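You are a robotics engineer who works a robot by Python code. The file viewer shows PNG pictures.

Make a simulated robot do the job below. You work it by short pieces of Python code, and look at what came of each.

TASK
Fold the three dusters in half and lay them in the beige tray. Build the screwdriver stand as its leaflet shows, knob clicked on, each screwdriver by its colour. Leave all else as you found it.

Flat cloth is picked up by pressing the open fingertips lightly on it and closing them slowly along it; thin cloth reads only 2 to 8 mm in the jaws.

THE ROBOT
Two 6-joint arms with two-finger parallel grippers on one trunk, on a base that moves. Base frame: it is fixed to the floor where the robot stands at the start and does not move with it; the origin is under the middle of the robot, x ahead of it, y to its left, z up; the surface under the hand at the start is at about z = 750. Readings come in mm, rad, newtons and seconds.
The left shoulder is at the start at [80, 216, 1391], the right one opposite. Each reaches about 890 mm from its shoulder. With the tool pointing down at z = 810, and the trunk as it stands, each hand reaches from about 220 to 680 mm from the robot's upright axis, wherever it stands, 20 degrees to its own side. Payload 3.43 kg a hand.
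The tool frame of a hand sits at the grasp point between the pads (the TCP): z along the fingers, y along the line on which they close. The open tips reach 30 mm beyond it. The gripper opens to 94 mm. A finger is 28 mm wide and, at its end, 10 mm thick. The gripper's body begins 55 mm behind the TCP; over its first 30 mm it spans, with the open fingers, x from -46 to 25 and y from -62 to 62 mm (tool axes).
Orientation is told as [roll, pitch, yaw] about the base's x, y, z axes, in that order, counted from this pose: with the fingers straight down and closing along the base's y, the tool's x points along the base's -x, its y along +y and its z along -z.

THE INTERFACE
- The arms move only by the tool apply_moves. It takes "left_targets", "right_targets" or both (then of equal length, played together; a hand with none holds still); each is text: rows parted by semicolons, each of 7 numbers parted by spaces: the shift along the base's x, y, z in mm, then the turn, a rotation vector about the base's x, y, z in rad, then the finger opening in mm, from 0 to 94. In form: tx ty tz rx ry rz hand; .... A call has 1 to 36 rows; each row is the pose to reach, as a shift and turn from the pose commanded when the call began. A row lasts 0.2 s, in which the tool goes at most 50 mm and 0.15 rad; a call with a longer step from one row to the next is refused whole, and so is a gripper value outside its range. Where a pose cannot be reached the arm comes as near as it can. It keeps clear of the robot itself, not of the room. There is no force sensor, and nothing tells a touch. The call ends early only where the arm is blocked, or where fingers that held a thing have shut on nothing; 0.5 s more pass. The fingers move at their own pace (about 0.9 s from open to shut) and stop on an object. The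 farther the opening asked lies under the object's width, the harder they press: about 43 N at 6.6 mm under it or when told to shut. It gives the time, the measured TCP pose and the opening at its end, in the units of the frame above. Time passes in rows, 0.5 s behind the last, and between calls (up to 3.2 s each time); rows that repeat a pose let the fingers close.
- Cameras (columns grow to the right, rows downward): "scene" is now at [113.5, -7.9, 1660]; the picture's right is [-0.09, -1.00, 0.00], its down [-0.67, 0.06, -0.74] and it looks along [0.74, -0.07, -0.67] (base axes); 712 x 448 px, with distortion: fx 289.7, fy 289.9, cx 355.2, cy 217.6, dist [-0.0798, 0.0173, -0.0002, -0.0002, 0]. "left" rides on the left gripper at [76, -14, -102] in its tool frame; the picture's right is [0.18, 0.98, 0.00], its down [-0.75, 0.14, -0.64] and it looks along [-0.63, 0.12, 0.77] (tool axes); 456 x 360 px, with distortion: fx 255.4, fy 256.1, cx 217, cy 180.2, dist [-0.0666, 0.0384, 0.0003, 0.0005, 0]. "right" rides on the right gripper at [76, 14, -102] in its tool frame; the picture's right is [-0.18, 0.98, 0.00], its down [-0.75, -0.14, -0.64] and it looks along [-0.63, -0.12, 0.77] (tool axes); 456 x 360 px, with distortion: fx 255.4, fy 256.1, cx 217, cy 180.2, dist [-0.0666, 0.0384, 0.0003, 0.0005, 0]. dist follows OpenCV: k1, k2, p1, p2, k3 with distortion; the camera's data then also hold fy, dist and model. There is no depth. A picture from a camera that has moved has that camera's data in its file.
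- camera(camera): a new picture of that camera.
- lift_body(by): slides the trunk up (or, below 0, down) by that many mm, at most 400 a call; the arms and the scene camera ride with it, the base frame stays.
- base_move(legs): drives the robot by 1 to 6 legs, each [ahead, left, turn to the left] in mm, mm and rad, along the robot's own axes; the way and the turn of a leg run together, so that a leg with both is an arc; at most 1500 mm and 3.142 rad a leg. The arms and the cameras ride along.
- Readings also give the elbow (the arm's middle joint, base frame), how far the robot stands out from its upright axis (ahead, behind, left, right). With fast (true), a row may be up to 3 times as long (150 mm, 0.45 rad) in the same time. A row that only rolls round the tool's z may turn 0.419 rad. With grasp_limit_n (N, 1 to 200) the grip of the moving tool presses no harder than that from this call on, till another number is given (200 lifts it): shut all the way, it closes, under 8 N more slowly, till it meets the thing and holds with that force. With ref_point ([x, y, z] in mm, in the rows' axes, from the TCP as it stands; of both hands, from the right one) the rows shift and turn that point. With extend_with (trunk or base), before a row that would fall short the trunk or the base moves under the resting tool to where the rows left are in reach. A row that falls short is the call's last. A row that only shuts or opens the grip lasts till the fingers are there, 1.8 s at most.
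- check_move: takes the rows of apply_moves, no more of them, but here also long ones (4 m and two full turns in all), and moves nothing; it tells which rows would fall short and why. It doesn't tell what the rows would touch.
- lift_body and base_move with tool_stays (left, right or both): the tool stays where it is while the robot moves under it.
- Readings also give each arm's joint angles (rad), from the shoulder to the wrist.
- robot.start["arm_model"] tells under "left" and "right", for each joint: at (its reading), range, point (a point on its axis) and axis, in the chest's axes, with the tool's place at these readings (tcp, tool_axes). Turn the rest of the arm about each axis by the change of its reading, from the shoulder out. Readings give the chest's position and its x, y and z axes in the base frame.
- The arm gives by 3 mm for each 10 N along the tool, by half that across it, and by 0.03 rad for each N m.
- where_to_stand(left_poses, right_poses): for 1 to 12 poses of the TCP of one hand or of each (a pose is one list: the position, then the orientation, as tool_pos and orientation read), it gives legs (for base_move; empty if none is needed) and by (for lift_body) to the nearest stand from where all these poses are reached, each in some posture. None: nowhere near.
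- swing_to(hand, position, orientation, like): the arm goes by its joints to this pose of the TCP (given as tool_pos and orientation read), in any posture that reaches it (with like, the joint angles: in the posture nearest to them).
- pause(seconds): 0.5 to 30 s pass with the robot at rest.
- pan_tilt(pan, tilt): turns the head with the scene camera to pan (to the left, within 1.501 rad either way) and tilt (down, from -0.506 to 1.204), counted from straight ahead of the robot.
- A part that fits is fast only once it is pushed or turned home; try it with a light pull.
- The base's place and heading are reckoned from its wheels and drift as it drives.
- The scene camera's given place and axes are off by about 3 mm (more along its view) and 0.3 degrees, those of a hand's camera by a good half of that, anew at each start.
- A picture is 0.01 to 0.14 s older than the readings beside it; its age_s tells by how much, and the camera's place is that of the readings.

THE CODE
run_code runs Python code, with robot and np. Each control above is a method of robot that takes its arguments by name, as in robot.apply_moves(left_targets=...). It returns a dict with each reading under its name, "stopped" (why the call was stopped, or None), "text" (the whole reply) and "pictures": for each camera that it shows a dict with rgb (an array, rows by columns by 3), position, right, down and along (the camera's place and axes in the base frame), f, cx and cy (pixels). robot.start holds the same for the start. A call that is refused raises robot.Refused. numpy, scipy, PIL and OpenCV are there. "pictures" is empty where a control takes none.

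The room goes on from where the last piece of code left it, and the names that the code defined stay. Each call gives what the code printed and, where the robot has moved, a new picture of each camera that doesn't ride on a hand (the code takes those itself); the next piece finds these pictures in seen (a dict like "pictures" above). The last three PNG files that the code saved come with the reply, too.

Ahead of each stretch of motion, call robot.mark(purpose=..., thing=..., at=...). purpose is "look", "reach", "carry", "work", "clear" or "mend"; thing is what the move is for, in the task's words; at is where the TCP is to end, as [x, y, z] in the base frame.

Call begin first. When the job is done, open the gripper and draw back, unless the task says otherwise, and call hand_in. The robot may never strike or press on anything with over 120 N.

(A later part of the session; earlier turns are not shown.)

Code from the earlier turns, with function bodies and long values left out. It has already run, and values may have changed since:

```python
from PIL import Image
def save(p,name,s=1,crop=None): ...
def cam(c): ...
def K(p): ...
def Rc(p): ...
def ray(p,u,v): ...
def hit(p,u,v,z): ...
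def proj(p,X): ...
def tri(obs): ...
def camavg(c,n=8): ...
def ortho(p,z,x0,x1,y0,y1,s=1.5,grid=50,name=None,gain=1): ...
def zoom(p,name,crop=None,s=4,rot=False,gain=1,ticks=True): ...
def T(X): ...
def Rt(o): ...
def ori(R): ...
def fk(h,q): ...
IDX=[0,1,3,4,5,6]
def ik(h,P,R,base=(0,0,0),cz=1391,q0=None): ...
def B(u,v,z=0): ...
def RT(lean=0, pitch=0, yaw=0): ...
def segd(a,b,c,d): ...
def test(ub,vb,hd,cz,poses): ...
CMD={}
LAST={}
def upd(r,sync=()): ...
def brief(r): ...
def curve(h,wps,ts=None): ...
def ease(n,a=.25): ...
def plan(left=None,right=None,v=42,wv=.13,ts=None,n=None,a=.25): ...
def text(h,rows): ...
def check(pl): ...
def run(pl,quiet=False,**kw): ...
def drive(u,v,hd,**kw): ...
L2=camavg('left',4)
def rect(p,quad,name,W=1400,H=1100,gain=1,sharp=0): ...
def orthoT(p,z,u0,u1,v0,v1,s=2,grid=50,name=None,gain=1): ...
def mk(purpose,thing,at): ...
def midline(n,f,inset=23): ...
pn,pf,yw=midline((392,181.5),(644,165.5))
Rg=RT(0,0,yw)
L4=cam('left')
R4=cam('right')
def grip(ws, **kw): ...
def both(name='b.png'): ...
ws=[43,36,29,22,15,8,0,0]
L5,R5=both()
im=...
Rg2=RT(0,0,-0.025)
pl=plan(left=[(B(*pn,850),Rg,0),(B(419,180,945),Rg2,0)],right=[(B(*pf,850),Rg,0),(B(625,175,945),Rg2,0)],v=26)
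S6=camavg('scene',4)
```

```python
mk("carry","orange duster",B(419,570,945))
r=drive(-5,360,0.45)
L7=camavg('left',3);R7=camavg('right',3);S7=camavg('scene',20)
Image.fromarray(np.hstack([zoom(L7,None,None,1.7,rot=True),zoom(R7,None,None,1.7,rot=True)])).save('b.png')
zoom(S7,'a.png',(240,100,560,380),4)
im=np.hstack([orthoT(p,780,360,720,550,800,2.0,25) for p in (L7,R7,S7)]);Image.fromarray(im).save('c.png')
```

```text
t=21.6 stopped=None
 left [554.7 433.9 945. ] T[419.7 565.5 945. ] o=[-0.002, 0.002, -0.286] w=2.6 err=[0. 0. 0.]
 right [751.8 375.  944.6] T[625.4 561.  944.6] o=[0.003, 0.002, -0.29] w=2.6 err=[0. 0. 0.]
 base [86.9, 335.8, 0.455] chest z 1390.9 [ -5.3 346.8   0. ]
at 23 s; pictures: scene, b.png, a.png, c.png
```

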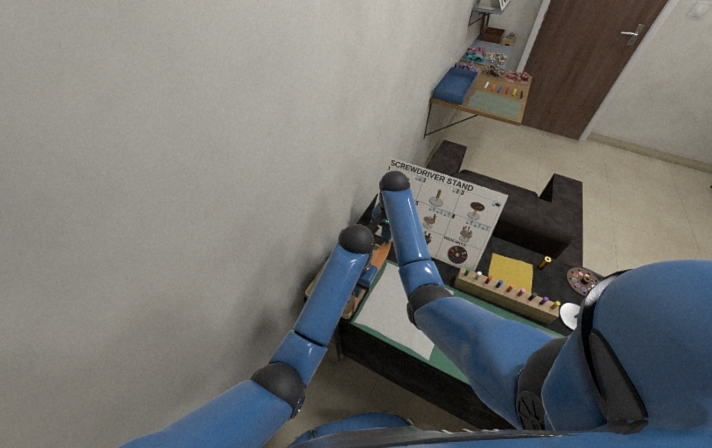

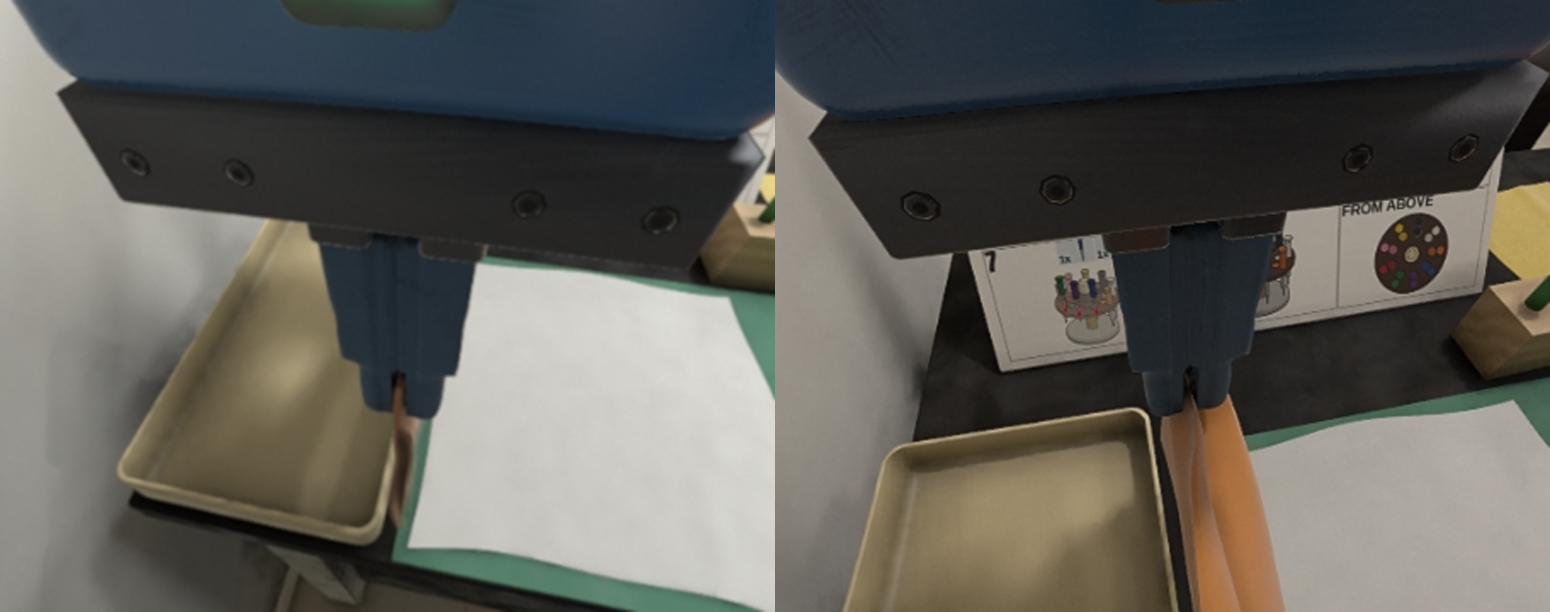

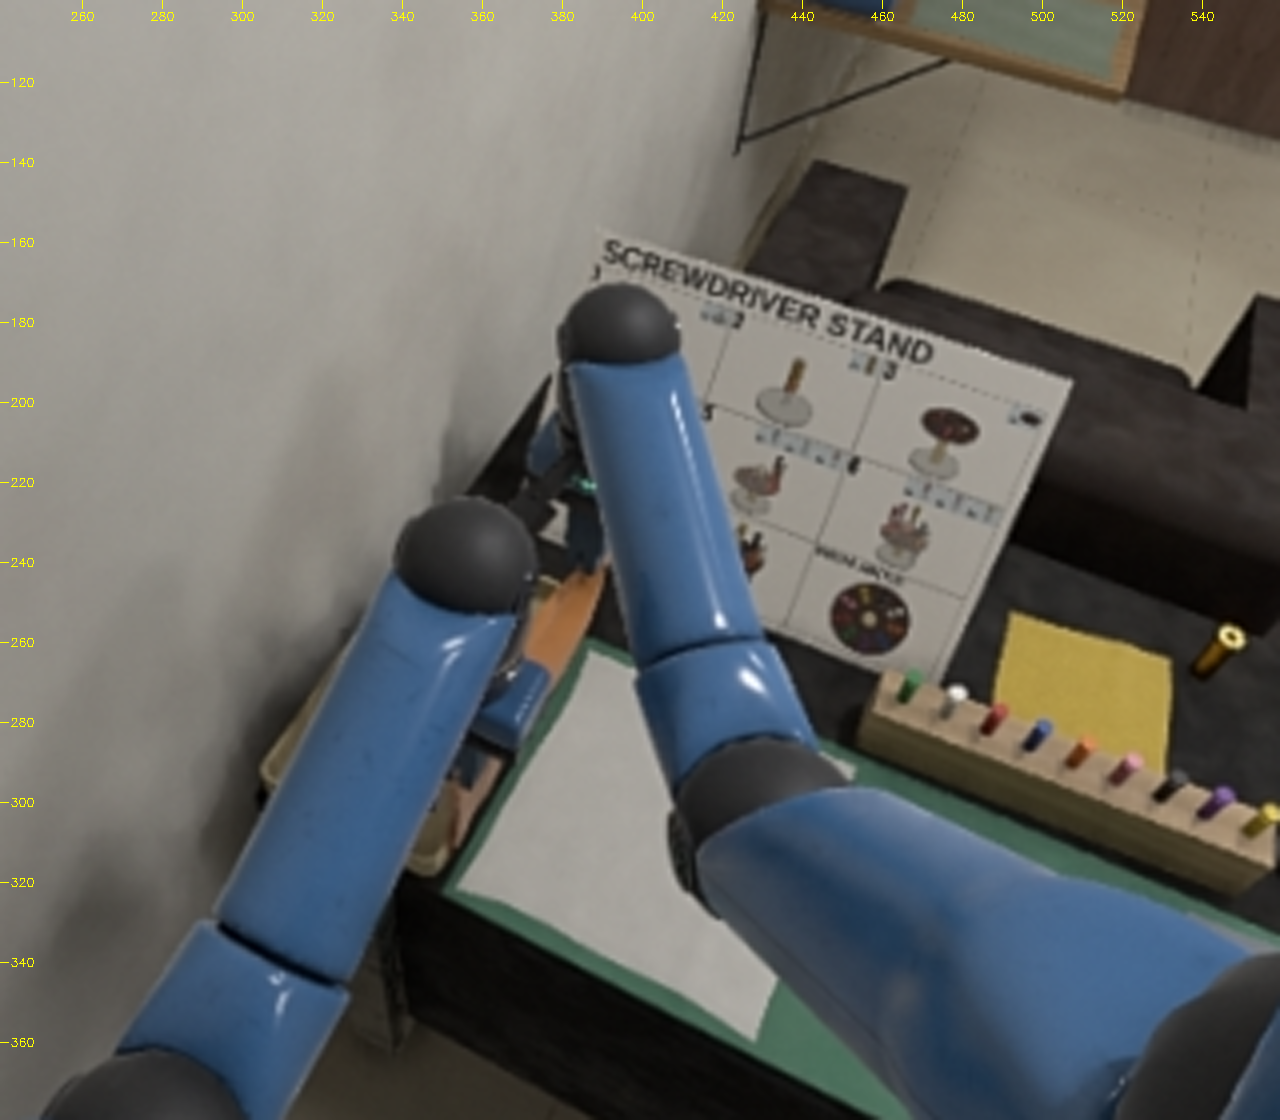

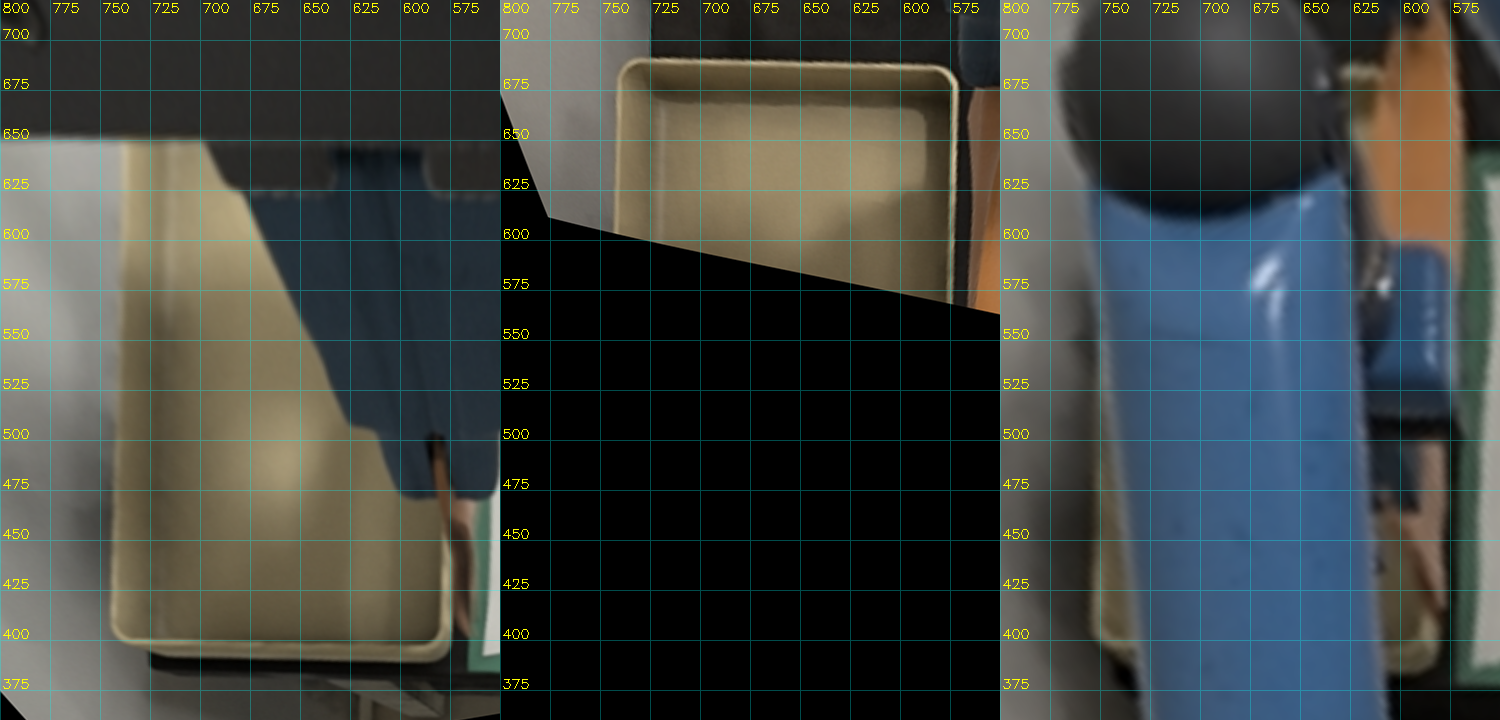

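```python
# wall from the skirting seen by the left hand camera at the earlier stand
for (x,y) in [(515,705),(400,778),(262,880)]:
    u,v=455-(x/2.5),359-(y/2.5);print('skirt base',T(hit(L2,u,v,0)))
for (x,y) in [(510,680),(380,765),(215,882)]:
    u,v=455-(x/2.5),359-(y/2.5);print('skirt top',T(hit(L2,u,v,70)))
def tipwp(uc,vc,yaw,du,dv,z,lean,w,pitch=0):
    R=RT(lean,pitch,yaw);tip=B(uc+du,vc+du*yaw+dv,z);return (tip-30*R[:,2],R,w)
def layplan(uc,vc,yaw,half,pts,w=0,**kw):
    return plan(left=[tipwp(uc,vc,yaw,-half,dv,z,l,w) for dv,z,l in pts],right=[tipwp(uc,vc,yaw,half,dv,z,l,w) for dv,z,l in pts],**kw)
TR=(540.5,656.3,-0.013)
pin=[(30,912,.15),(62,895,.2),(65,864,.2)]
play=[(54,845,.22),(30,825,.3),(0,800,.4),(-33,776,.5)]
check(layplan(*TR,103,pin+play))
```

```text
skirt base [433.9 785.1   0. ]
skirt base [223.1 802.2   0. ]
skirt base [ -3.3 802.8   0. ]
skirt top [443.  800.9  70. ]
skirt top [213.6 813.4  70. ]
skirt top [-34.7 816.6  70. ]
11 rows: right hand would fall short: row 6 (row 6: the arm is stretched; short by 4.0 mm and 0.0 rad; another posture of the arm reaches the last pose; with extend_with the robot looks for a place from which the rows are in reach)
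at 23 s; pictures: scene
```

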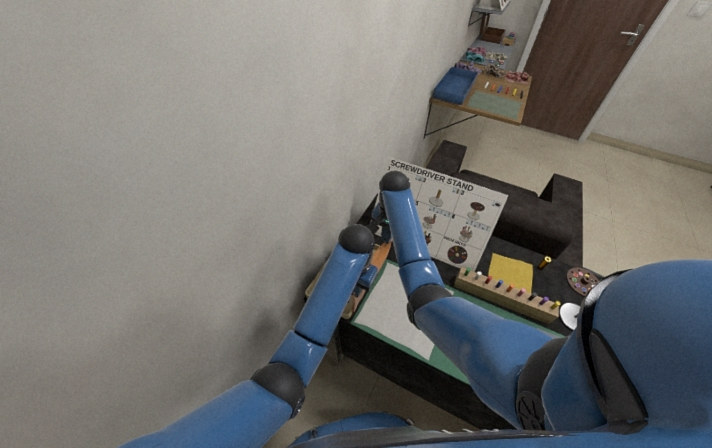

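```python
def ikrep(pl,step=1):
    x,y,t=LAST['robot x, y, heading'];cp=LAST['chest position'];ax=LAST['chest axes'][0];base=(cp[0],cp[1],np.arctan2(ax[1],ax[0]))
    n=len(next(iter(pl.values())))
    for i in list(range(0,n-1,step))+[n-1]:
        s='';o={}
        for h in pl:
            q,e,pts=ik(h,pl[h][i][0],pl[h][i][1],base,cp[2]);o[h]=pts;s+=' %s %s e%.0f'%(h[0],np.round(q[IDX],2).tolist(),e)
        if len(o)==2: s+=' d%.0f'%min(segd(o['left'][5],pl['left'][i][0],o['right'][3],o['right'][5]),segd(o['left'][3],o['left'][5],o['right'][3],o['right'][5]))
        print(i,s)
pin=[(25,912,.2),(59,895,.32),(62,864,.35)]
play=[(52,845,.36),(29,825,.4),(0,800,.45),(-33,776,.5)]
pl=layplan(*TR,103,pin+play);check(pl);ikrep(pl)
```

```text
11 rows: every row is in reach
0  l [-0.71, 0.47, 1.42, -0.0, -1.89, -0.03] e0 r [0.07, 0.56, 1.27, 0.01, -1.83, 0.67] e0 d129
1  l [-0.67, 0.49, 1.39, -0.03, -1.88, -0.08] e0 r [0.05, 0.61, 1.19, 0.03, -1.78, 0.69] e0 d132
2  l [-0.63, 0.51, 1.35, -0.09, -1.85, -0.13] e0 r [0.03, 0.68, 1.06, 0.07, -1.68, 0.72] e0 d135
3  l [-0.6, 0.52, 1.31, -0.18, -1.81, -0.19] e0 r [0.01, 0.74, 0.94, 0.13, -1.56, 0.73] e0 d138
4  l [-0.57, 0.52, 1.26, -0.29, -1.73, -0.22] e0 r [-0.01, 0.78, 0.81, 0.22, -1.4, 0.73] e0 d140
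5  l [-0.58, 0.52, 1.15, -0.34, -1.62, -0.18] e0 r [-0.0, 0.8, 0.65, 0.27, -1.23, 0.68] e0 d143
6  l [-0.63, 0.52, 1.05, -0.37, -1.53, -0.1] e0 r [0.03, 0.76, 0.61, 0.31, -1.15, 0.61] e0 d142
7  l [-0.7, 0.52, 0.94, -0.43, -1.47, 0.01] e0 r [0.08, 0.67, 0.69, 0.37, -1.13, 0.53] e0 d136
8  l [-0.77, 0.56, 0.81, -0.47, -1.41, 0.12] e0 r [0.14, 0.61, 0.72, 0.44, -1.09, 0.44] e0 d131
9  l [-0.81, 0.59, 0.7, -0.5, -1.36, 0.2] e0 r [0.17, 0.58, 0.73, 0.47, -1.08, 0.39] e0 d128
10  l [-0.82, 0.61, 0.65, -0.51, -1.35, 0.22] e0 r [0.18, 0.57, 0.73, 0.49, -1.07, 0.37] e0 d128
at 23 s; pictures: scene
```

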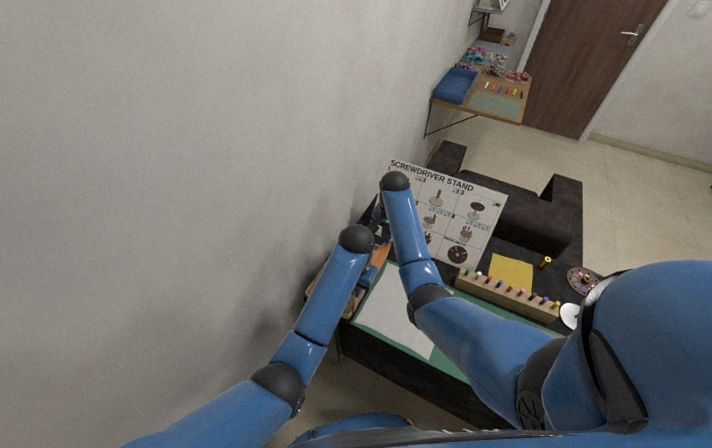

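```python
pl=layplan(*TR,103,pin,v=34)
mk("carry","orange duster",pl['left'][-1][0])
r=run(pl)
L8,R8=both()
zoom(L8,'a.png',(100,0,400,200),4.5,rot=True,gain=1.3)
```

```text
t=25.4 stopped=None
 left [609.7 567.  892.3] T[437.4 708.5 892.3] o=[0.349, 0.004, -0.281] w=2.6 err=[-0.3 -0.8  0.1]
 right [807.8 510.1 892. ] T[643.5 706.2 892. ] o=[0.349, 0.002, -0.279] w=2.6 err=[-0.1 -0.5 -0.2]
 base [86.9, 335.8, 0.453] chest z 1391.0
at 27 s; pictures: scene, b.png, a.png
```

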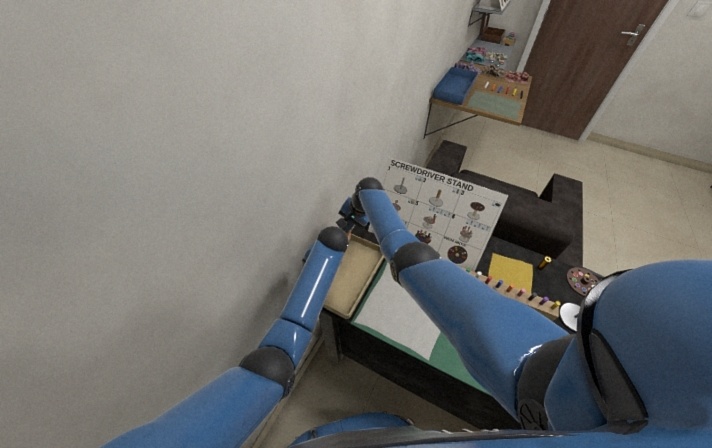

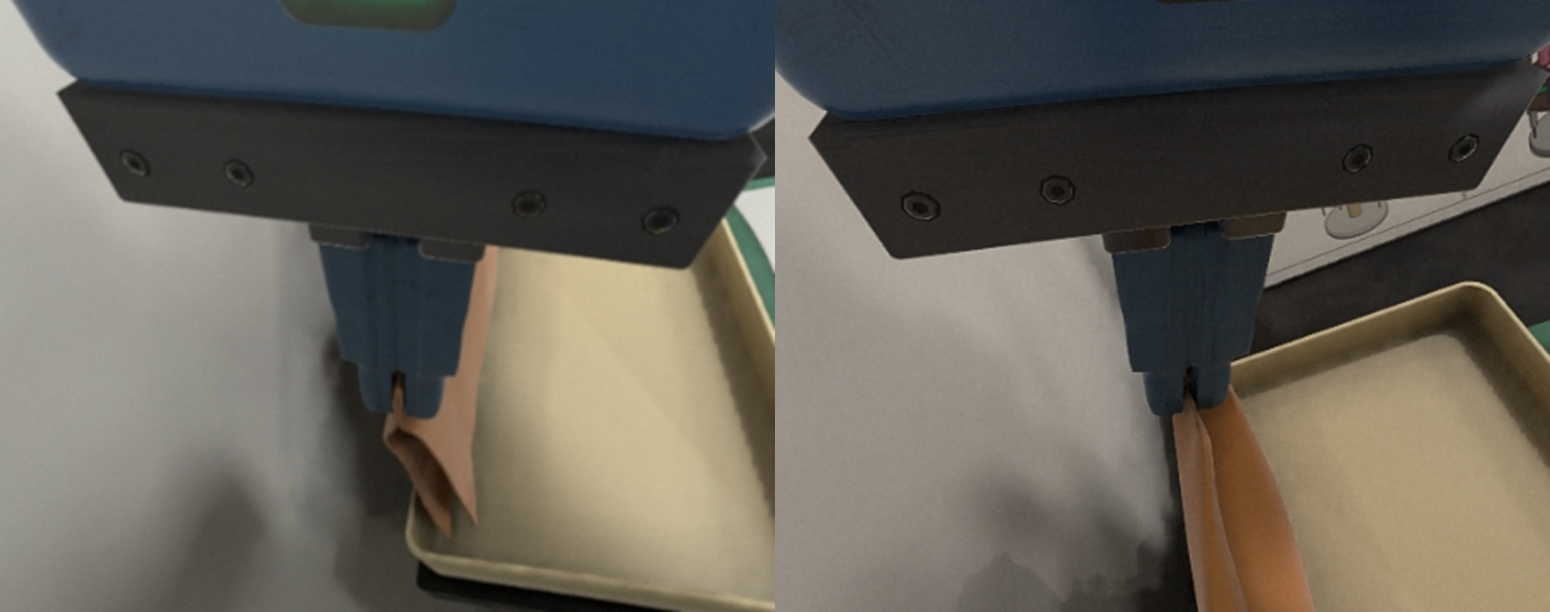

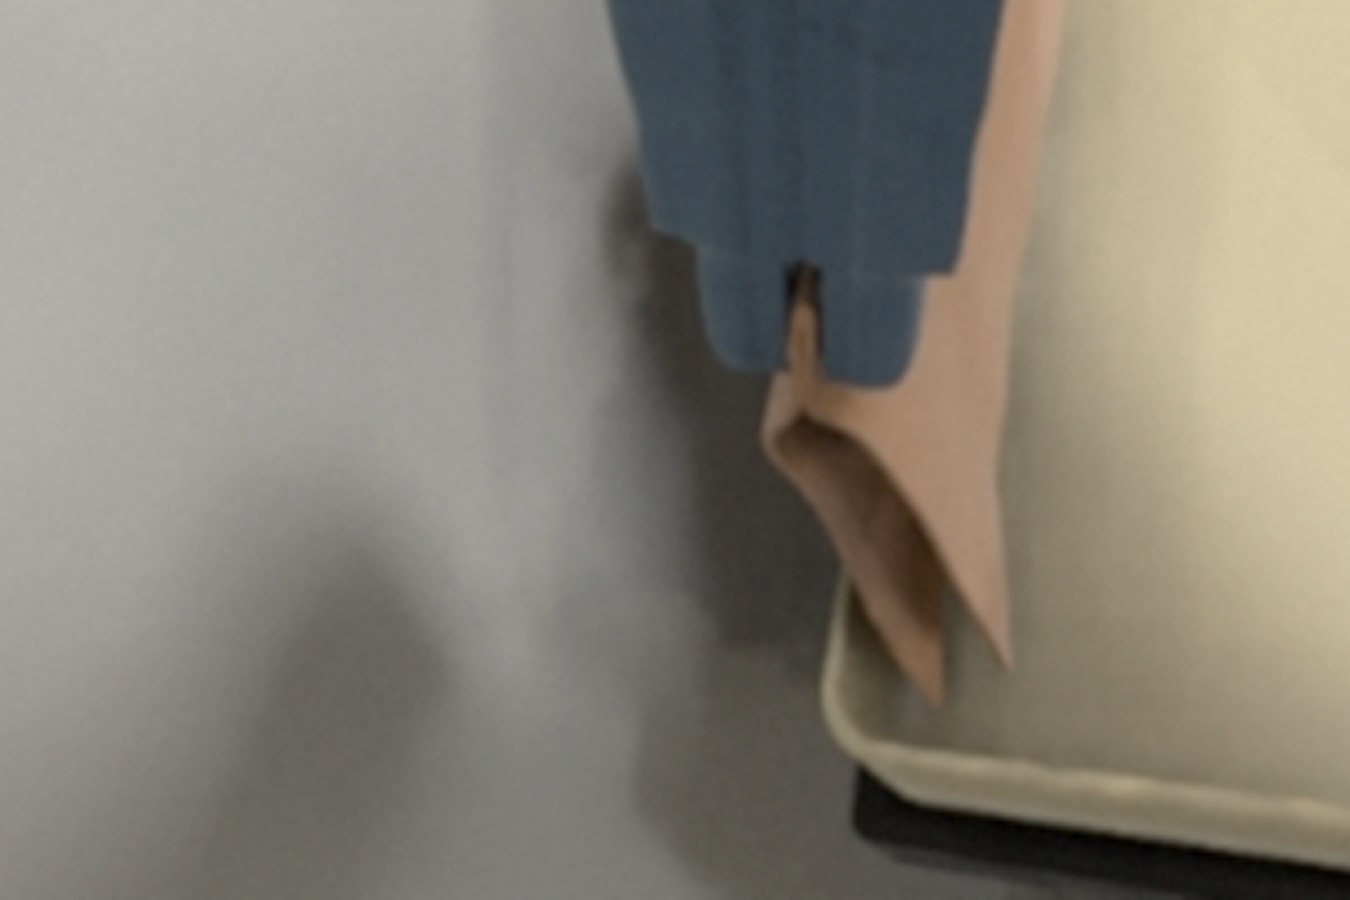

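```python
for (x,y) in [(940,705),(1010,672)]:
    u,v=399.5-x/4.5,199.5-y/4.5;print([T(hit(L8,u,v,z)) for z in (755,765,775)])
play=[(51,846,.36),(27,826,.4),(-2,801,.45),(-34,777,.5)]
pl=layplan(*TR,103,play,v=20)
mk("carry","orange duster",pl['left'][-1][0])
r=run(pl)
L9,R9=both();S9=camavg('scene',4)
im=np.hstack([orthoT(p,757,360,720,550,800,2.0,25) for p in (L9,R9,S9)]);Image.fromarray(im).save('c.png')
```

```text
[array([413.1, 729.1, 755. ]), array([410.8, 726.1, 765. ]), array([408.6, 723.2, 775. ])]
[array([419.9, 716.2, 755. ]), array([417.4, 713.8, 765. ]), array([414.8, 711.4, 775. ])]
t=29.6 stopped=None
 left [583.6 470.5 803.6] T[437.8 608.5 803.6] o=[0.497, 0.007, -0.283] w=2.6 err=[ 0.1 -0.8  0.3]
 right [781.2 412.8 803.2] T[643.7 605.3 803.2] o=[0.499, 0.002, -0.279] w=2.6 err=[-0.2 -1.3 -0.1]
 base [86.9, 335.8, 0.453] chest z 1391.0
at 30 s; pictures: scene, b.png, c.png
```

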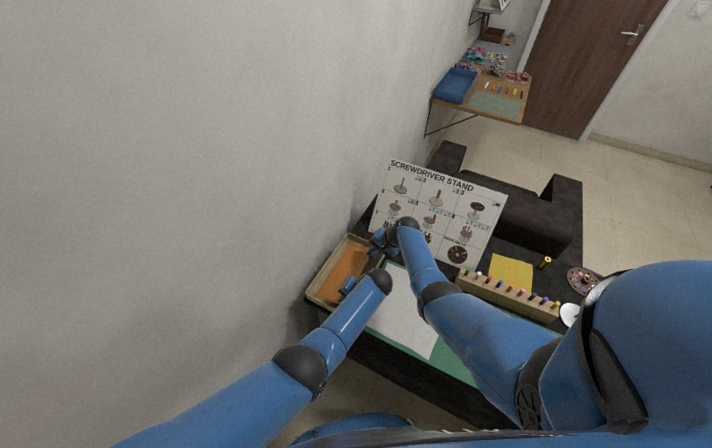

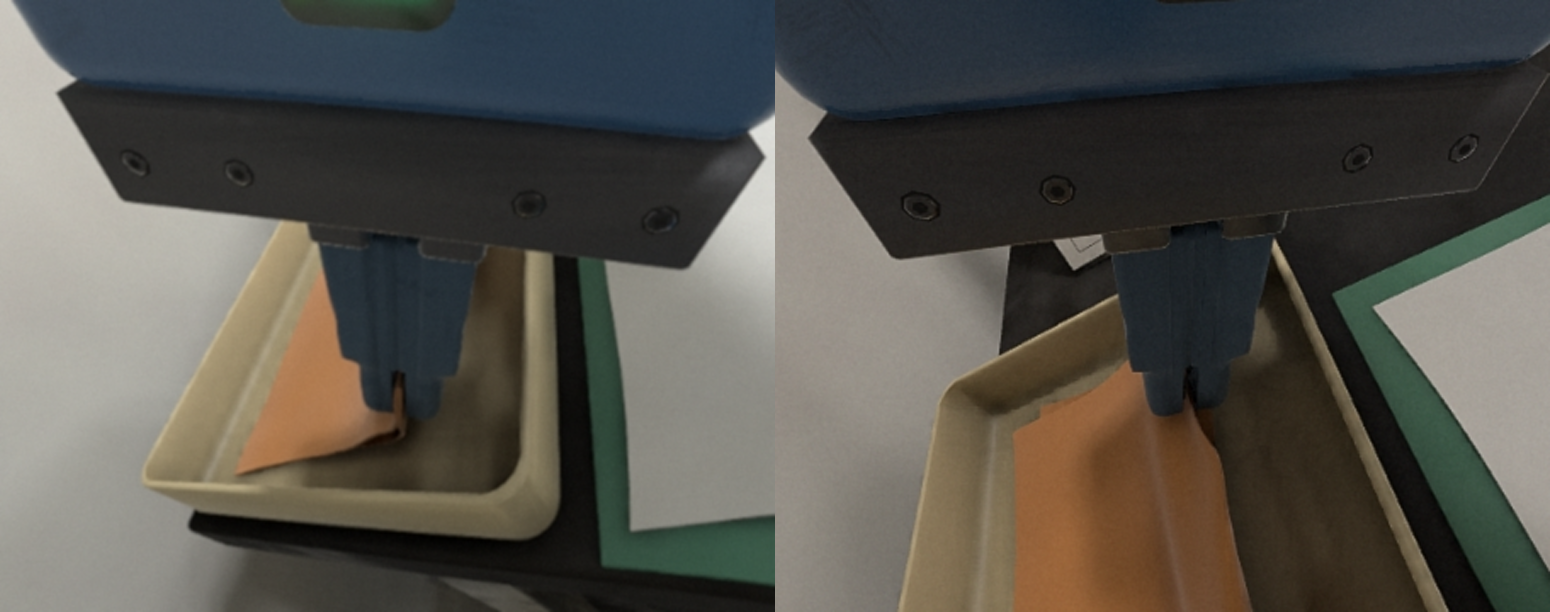

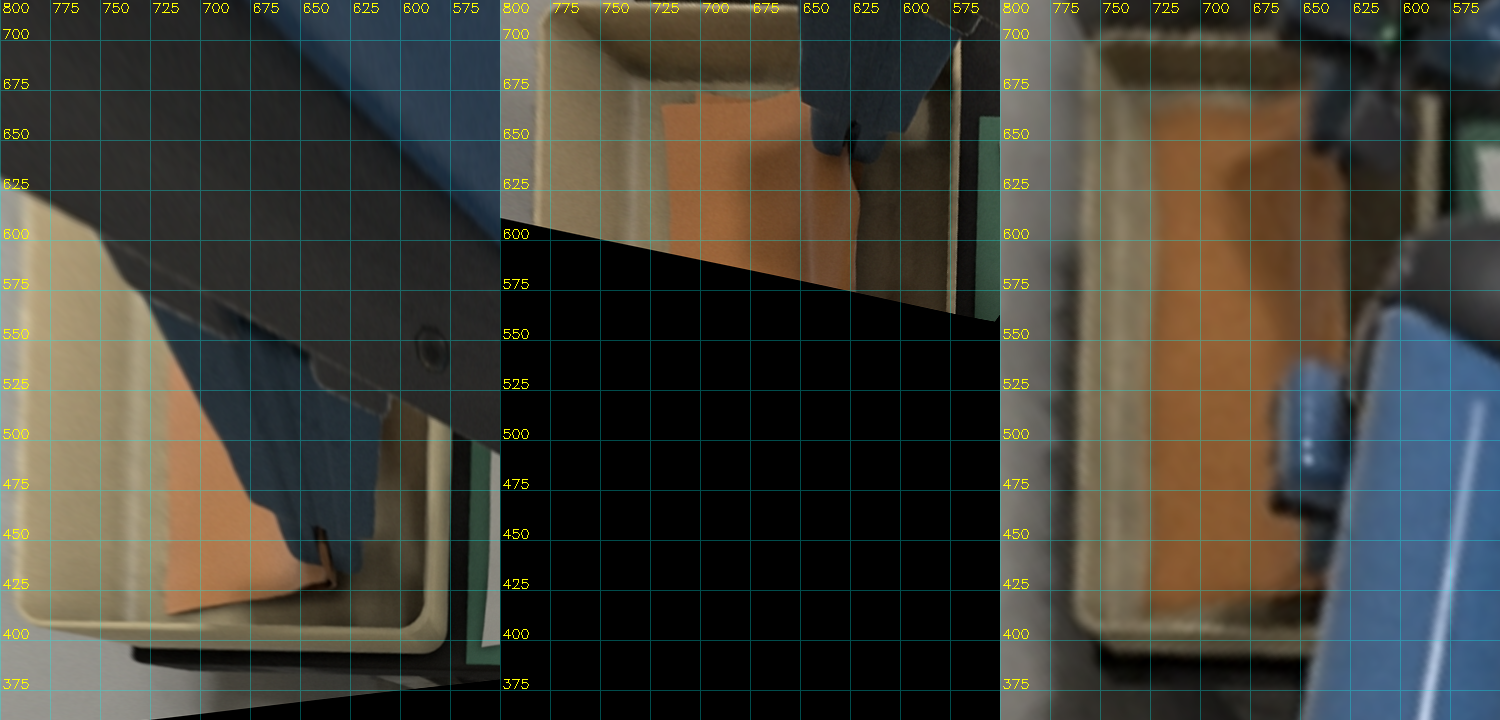

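```python
def retreat(d,w,v=30):
    return plan(**{h:[(CMD[h][0]-CMD[h][1][:,2]*d,CMD[h][1],w)] for h in('left','right')},v=v)
mk("carry","orange duster",B(438,601,805))
r=run(layplan(*TR,103,[(-42,778,.47)],n=2),quiet=True)
mk("clear","orange duster",B(438,560,885))
r=grip({'left':[15],'right':[15]},quiet=True)
r=run(retreat(95,15))
L10,R10=both();S10=camavg('scene',4)
im=np.hstack([orthoT(p,757,360,720,550,800,2.0,25) for p in (L10,R10,S10)]);Image.fromarray(im).save('c.png')
```

```text
t=32.6 stopped=None
 left [570.2 422.1 889.5] T[437.8 558.3 889.5] o=[0.468, 0.004, -0.283] w=14.4 err=[ 0.1 -0.8  0.1]
 right [767.6 364.5 889.7] T[643.4 555.1 889.7] o=[0.471, 0.002, -0.279] w=14.8 err=[-0.5 -1.2  0.3]
 base [86.9, 335.8, 0.453] chest z 1390.9
at 33 s; pictures: scene, b.png, c.png
```

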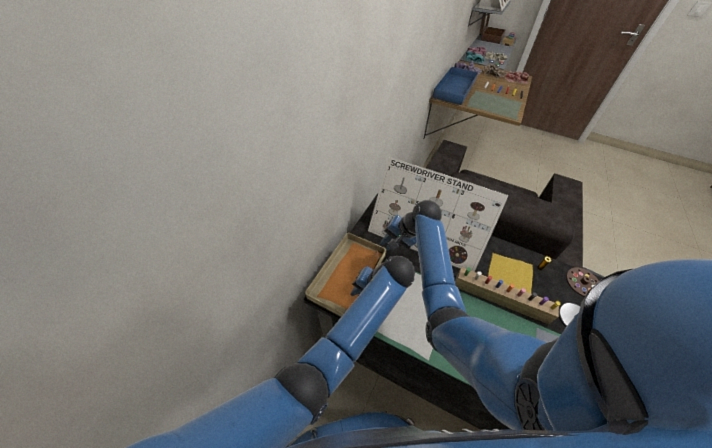

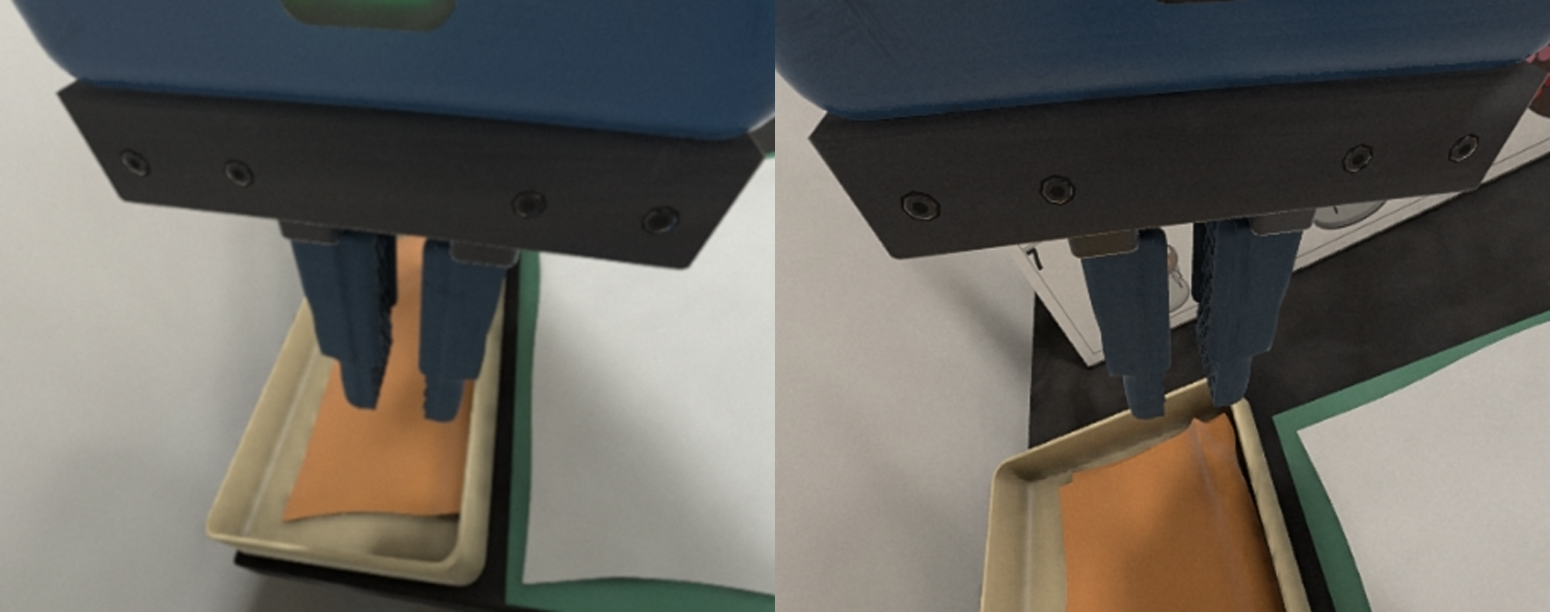

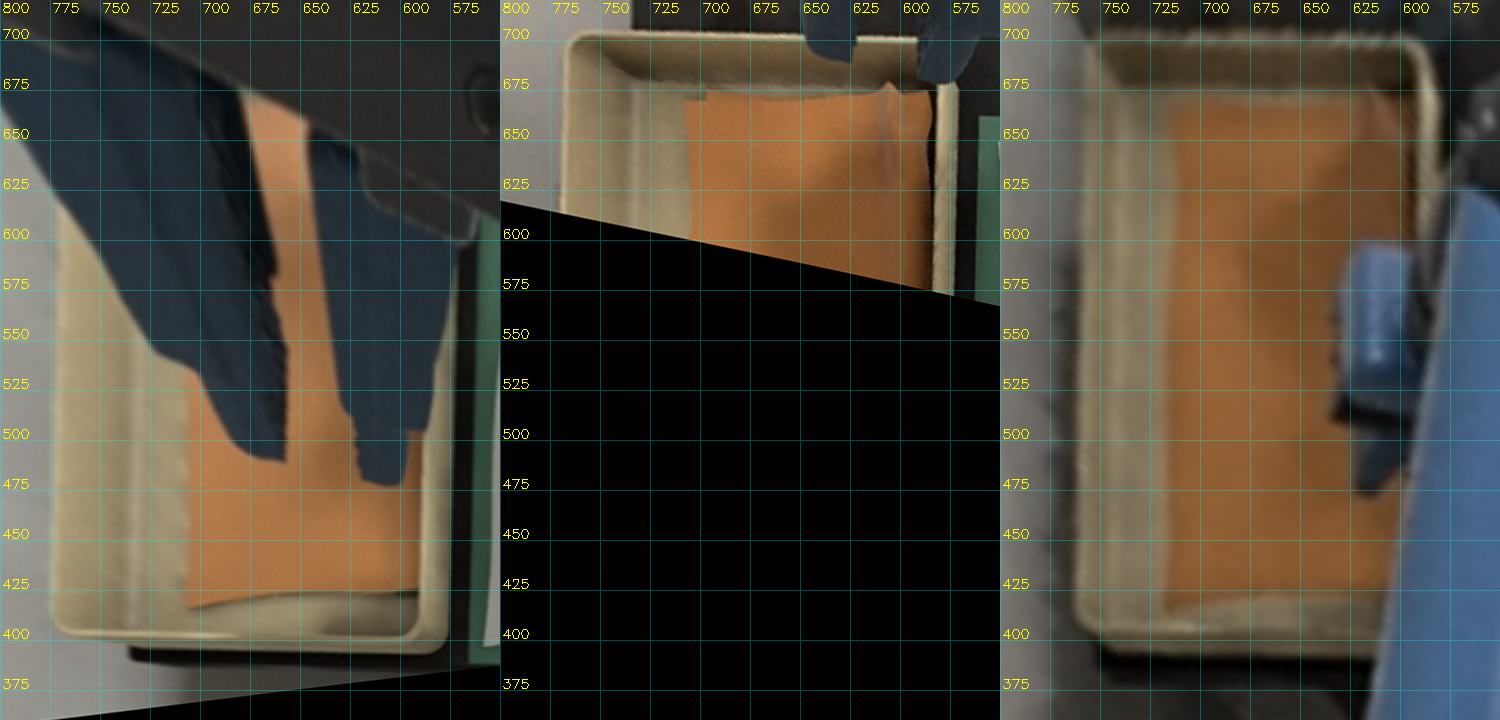

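```python
im=np.hstack([orthoT(p,754,360,720,270,600,2.2,25) for p in (L7,R7)]);Image.fromarray(im).save('c.png')
Rg=RT(0,0,-0.02)
pl=plan(left=[(B(425,432,860),Rg,52),(B(425,432,782),Rg,52),(B(425,432,945),Rg,52)],right=[(B(631,428,860),Rg,52),(B(631,428,782),Rg,52),(B(631,428,945),Rg,52)])
check(pl);ikrep(pl,2)
```

```text
16 rows: left hand would fall short: row 15, 16 (row 15: the arm would meet the other arm; short by 4.0 mm and 0.0 rad; no clear posture reaches the last pose from here; it does with the base -71.0 mm ahead and -71.0 to the left; it does with the tool turned by [-0.506, 0.157, 0.0] rad about the base axes; with extend_with the robot looks for a place from which the rows are in reach)
0  l [-0.91, 0.53, 1.09, -0.44, -1.69, 0.14] e0 r [0.26, 0.41, 1.28, 0.4, -1.49, 0.48] e0 d94
2  l [-0.93, 0.52, 1.13, -0.29, -1.71, 0.16] e0 r [0.28, 0.38, 1.36, 0.26, -1.6, 0.48] e0 d92
4  l [-0.96, 0.51, 1.13, -0.07, -1.66, 0.22] e0 r [0.31, 0.34, 1.4, 0.07, -1.71, 0.45] e0 d88
6  l [-0.97, 0.52, 1.06, 0.0, -1.58, 0.23] e0 r [0.31, 0.33, 1.35, -0.0, -1.68, 0.43] e0 d86
8  l [-0.97, 0.6, 0.68, 0.0, -1.28, 0.23] e0 r [0.31, 0.36, 1.08, -0.0, -1.44, 0.43] e0 d97
10  l [-0.97, 0.56, 0.81, 0.0, -1.38, 0.23] e0 r [0.31, 0.35, 1.16, -0.0, -1.51, 0.43] e0 d92
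12  l [-0.97, 0.51, 1.12, 0.0, -1.63, 0.23] e0 r [0.31, 0.33, 1.4, -0.0, -1.74, 0.43] e0 d86
14  l [-0.97, 0.52, 1.31, 0.0, -1.83, 0.23] e0 r [0.31, 0.36, 1.57, -0.0, -1.93, 0.43] e0 d86
15  l [-0.97, 0.53, 1.33, 0.0, -1.86, 0.23] e0 r [0.31, 0.36, 1.59, -0.0, -1.95, 0.43] e0 d86
at 33 s; pictures: scene, c.png
```

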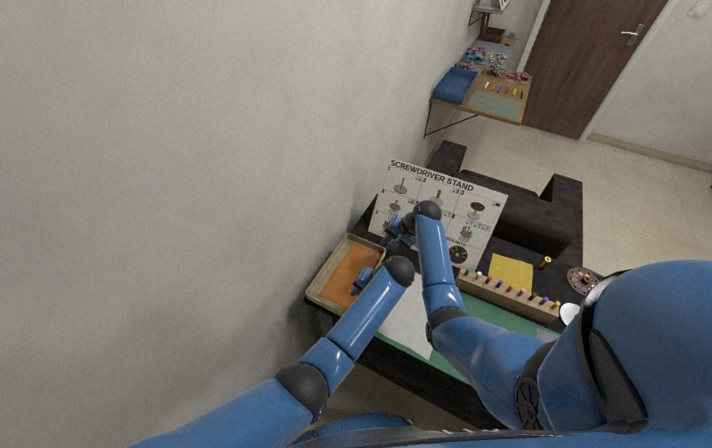

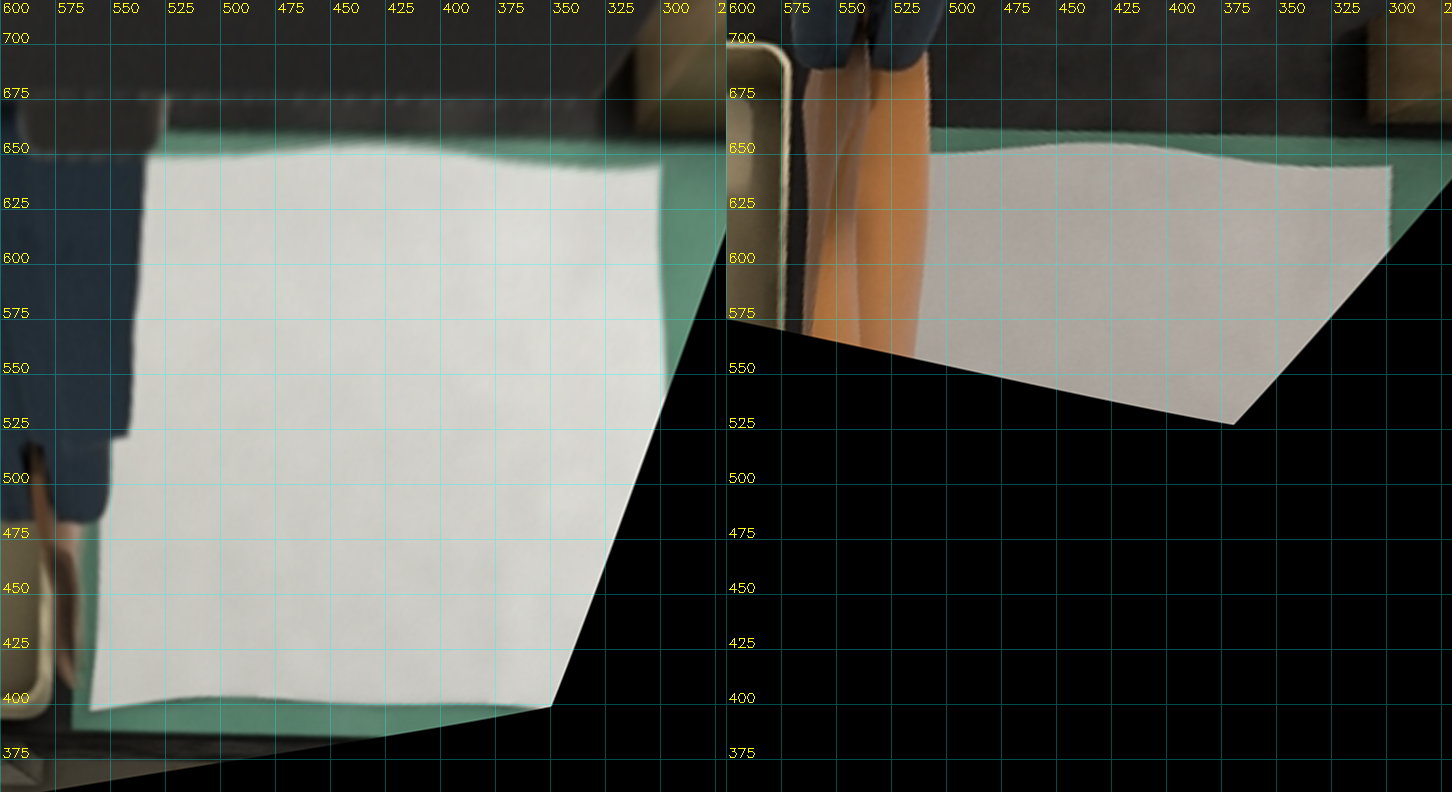

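```python
pn,pf,yw=midline((400,434),(653,424),24);print(pn,pf,yw)
Rg=RT(0,0,yw)
check(plan(left=[(B(*pn,850),Rg,50),(B(*pn,782),Rg,50),(B(pn[0],pn[1]+3,860),Rg,0),(B(pn[0],pn[1]+45,925),Rg,0)],right=[(B(*pf,850),Rg,50),(B(*pf,782),Rg,50),(B(pf[0],pf[1]+3,860),Rg,0),(B(pf[0],pf[1]+45,925),Rg,0)],v=25))
pl=plan(left=[(B(*pn,850),Rg,50)],right=[(B(*pf,850),Rg,50)])
mk("reach","white duster",B(*pn,850))
r=run(pl)
L11,R11=both();S11=camavg('scene',6)
im=np.hstack([orthoT(p,754,370,690,280,590,2.4,25) for p in (L11,R11)]);Image.fromarray(im).save('c.png')
zoom(S11,'a.png',(290,140,520,380),4.5)
```

```text
[424.  433.1] [629.  424.9] -0.039505127569108296
28 rows: every row is in reach
t=34.1 stopped=None
 left [523.3 303.8 850.6] T[423.9 431.8 850.6] o=[0.004, 0.0, -0.312] w=49.6 err=[-0.4 -1.2  0.6]
 right [719.  242.1 850.4] T[629.  424.2 850.4] o=[-0.002, 0.0, -0.311] w=50.3 err=[-0.2 -0.7  0.4]
 base [86.9, 335.8, 0.453] chest z 1391.0
at 34 s; pictures: scene, b.png, c.png, a.png
```

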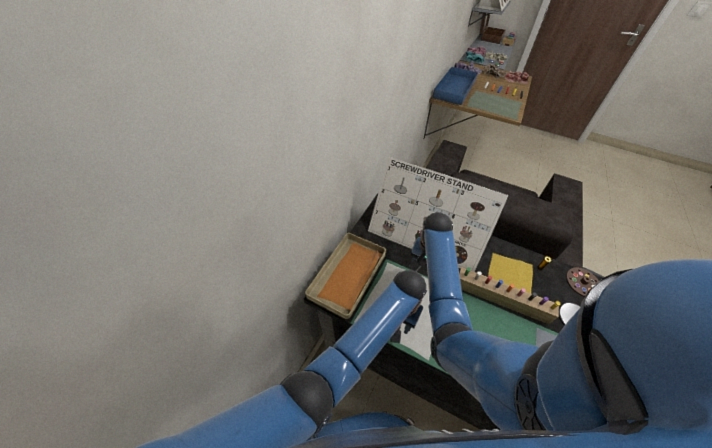

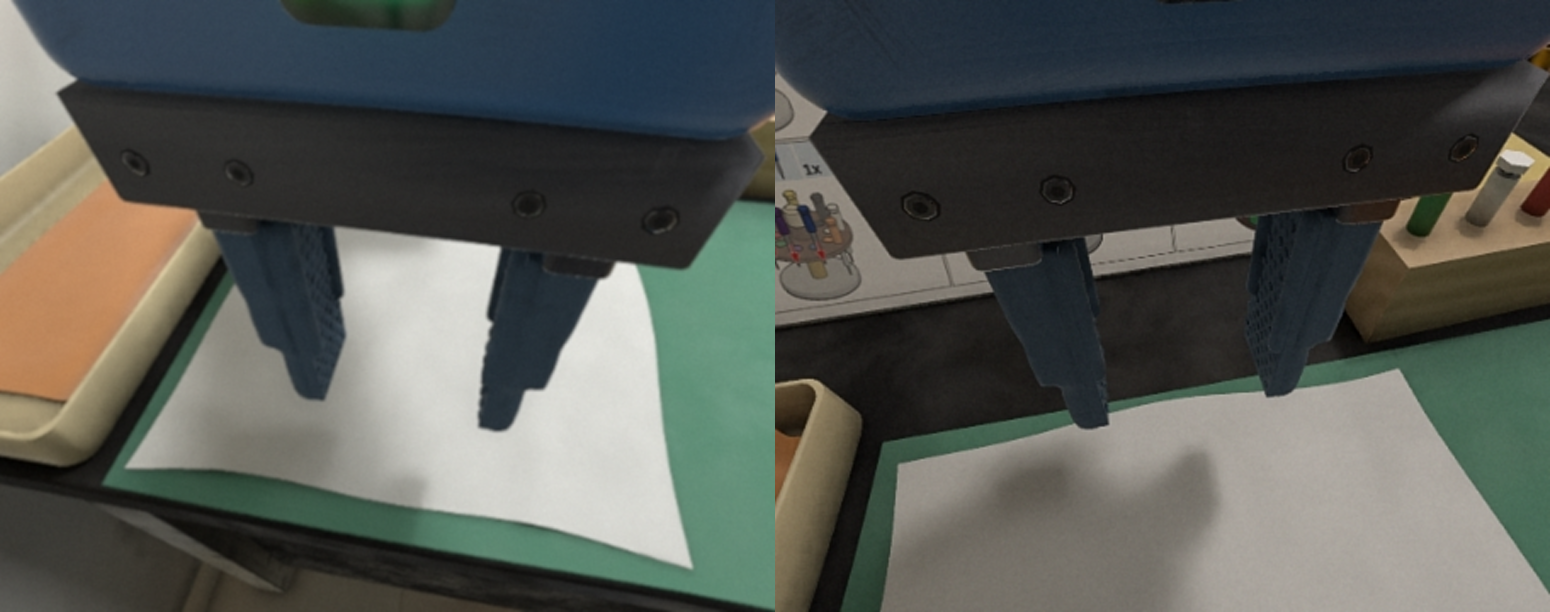

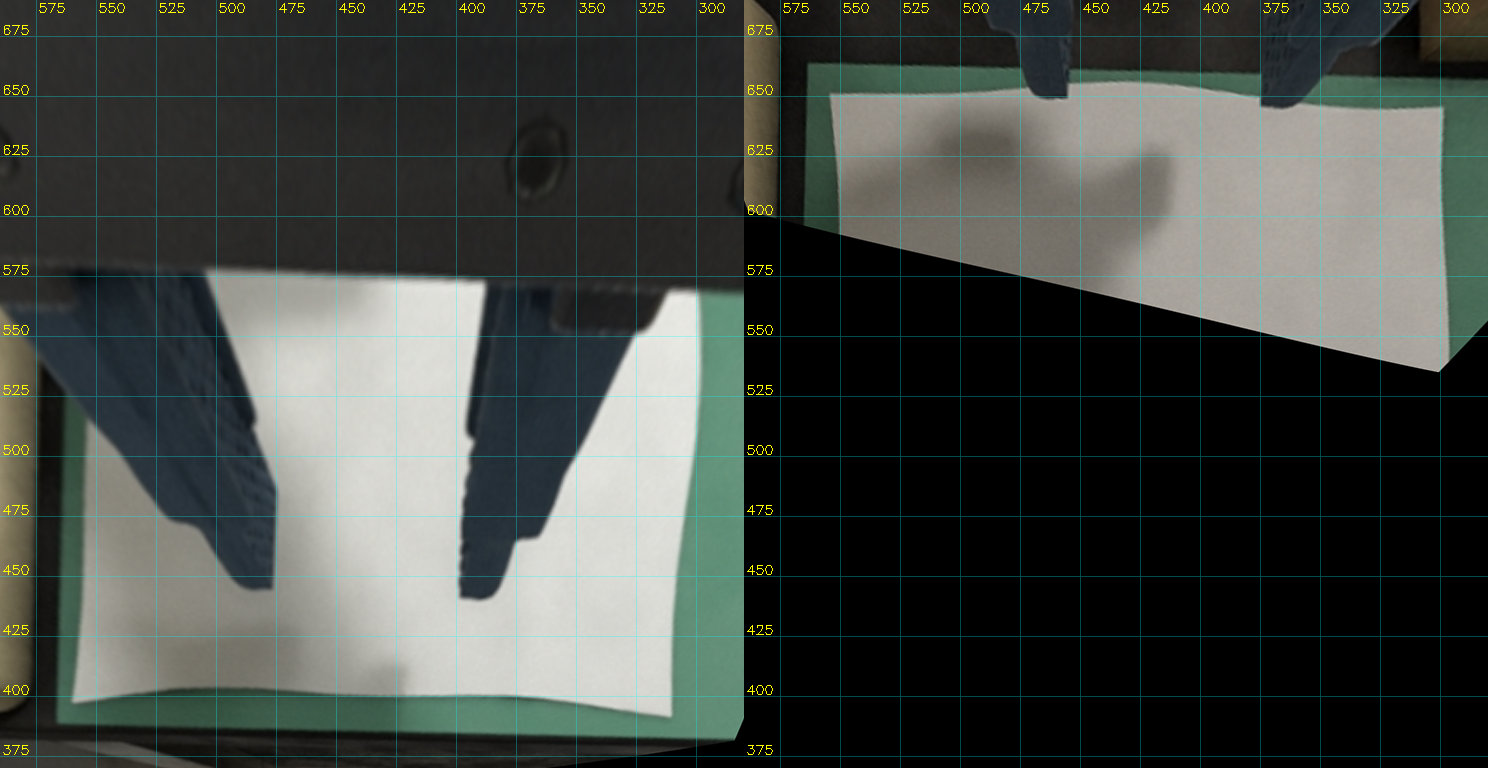

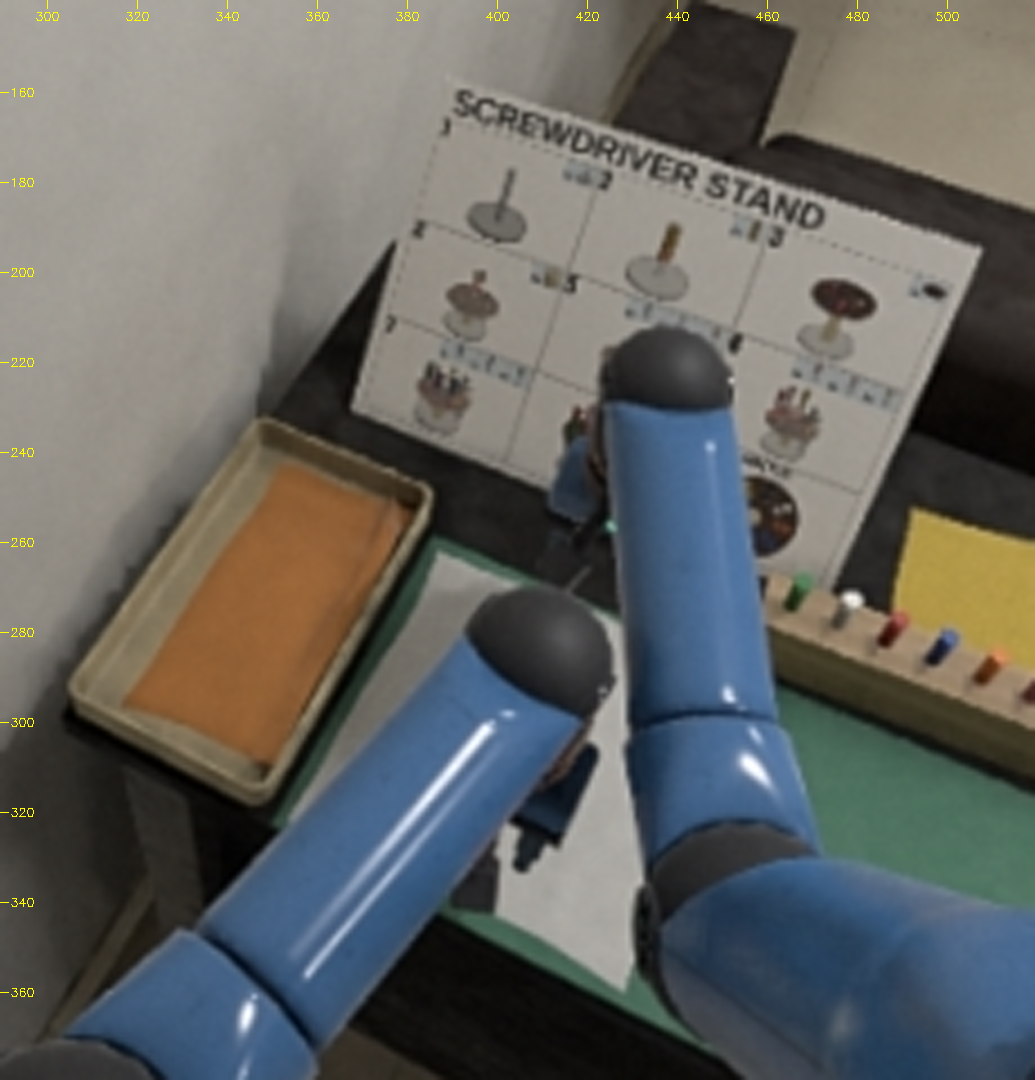

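```python
pn,pf,yw=midline((401,436.5),(654,428),23.5);print(pn,pf,yw)
Rg=RT(0,0,yw)
mk("reach","white duster",B(*pn,781.5))
pl=plan(left=[(B(*pn,797),Rg,50),(B(*pn,781.5),Rg,50)],right=[(B(*pf,797),Rg,50),(B(*pf,781.7),Rg,50)],ts=[0,.55,1],n=6)
r=run(pl)
e=[r[h+'_tool_pos'][2]-CMD[h][0][2] for h in('left','right')]
if min(e)>0.8:
    r=grip({'left':ws,'right':ws})
L12,R12=both()
im=np.hstack([orthoT(L12,754,370,510,285,585,2.5,25),orthoT(R12,754,550,690,280,580,2.5,25)]);Image.fromarray(im).save('c.png')
```

```text
[424.5 435.7] [630.5 428.8] -0.03358420571621702
t=35.5 stopped=None
 left [524.4 306.4 783.6] T[424.3 434.6 783.6] o=[0.003, -0.002, -0.304] w=49.6 err=[-0.5 -1.1  2.1]
 right [720.9 245.4 784.2] T[629.9 427.9 784.2] o=[0.0, -0.002, -0.3] w=50.3 err=[-0.8 -0.7  2.5]
 base [86.9, 335.8, 0.453] chest z 1391.2
t=39.9 stopped=None
 left [525.3 306.5 783.5] T[425.1 434.9 783.5] o=[-0.002, -0.003, -0.304] w=2.2 err=[ 0.4 -1.   2. ]
 right [721.5 245.6 784.2] T[630.5 428.2 784.2] o=[0.002, -0.007, -0.302] w=2.2 err=[-0.2 -0.5  2.5]
 base [86.9, 335.8, 0.453] chest z 1391.0
at 40 s; pictures: scene, b.png, c.png
```

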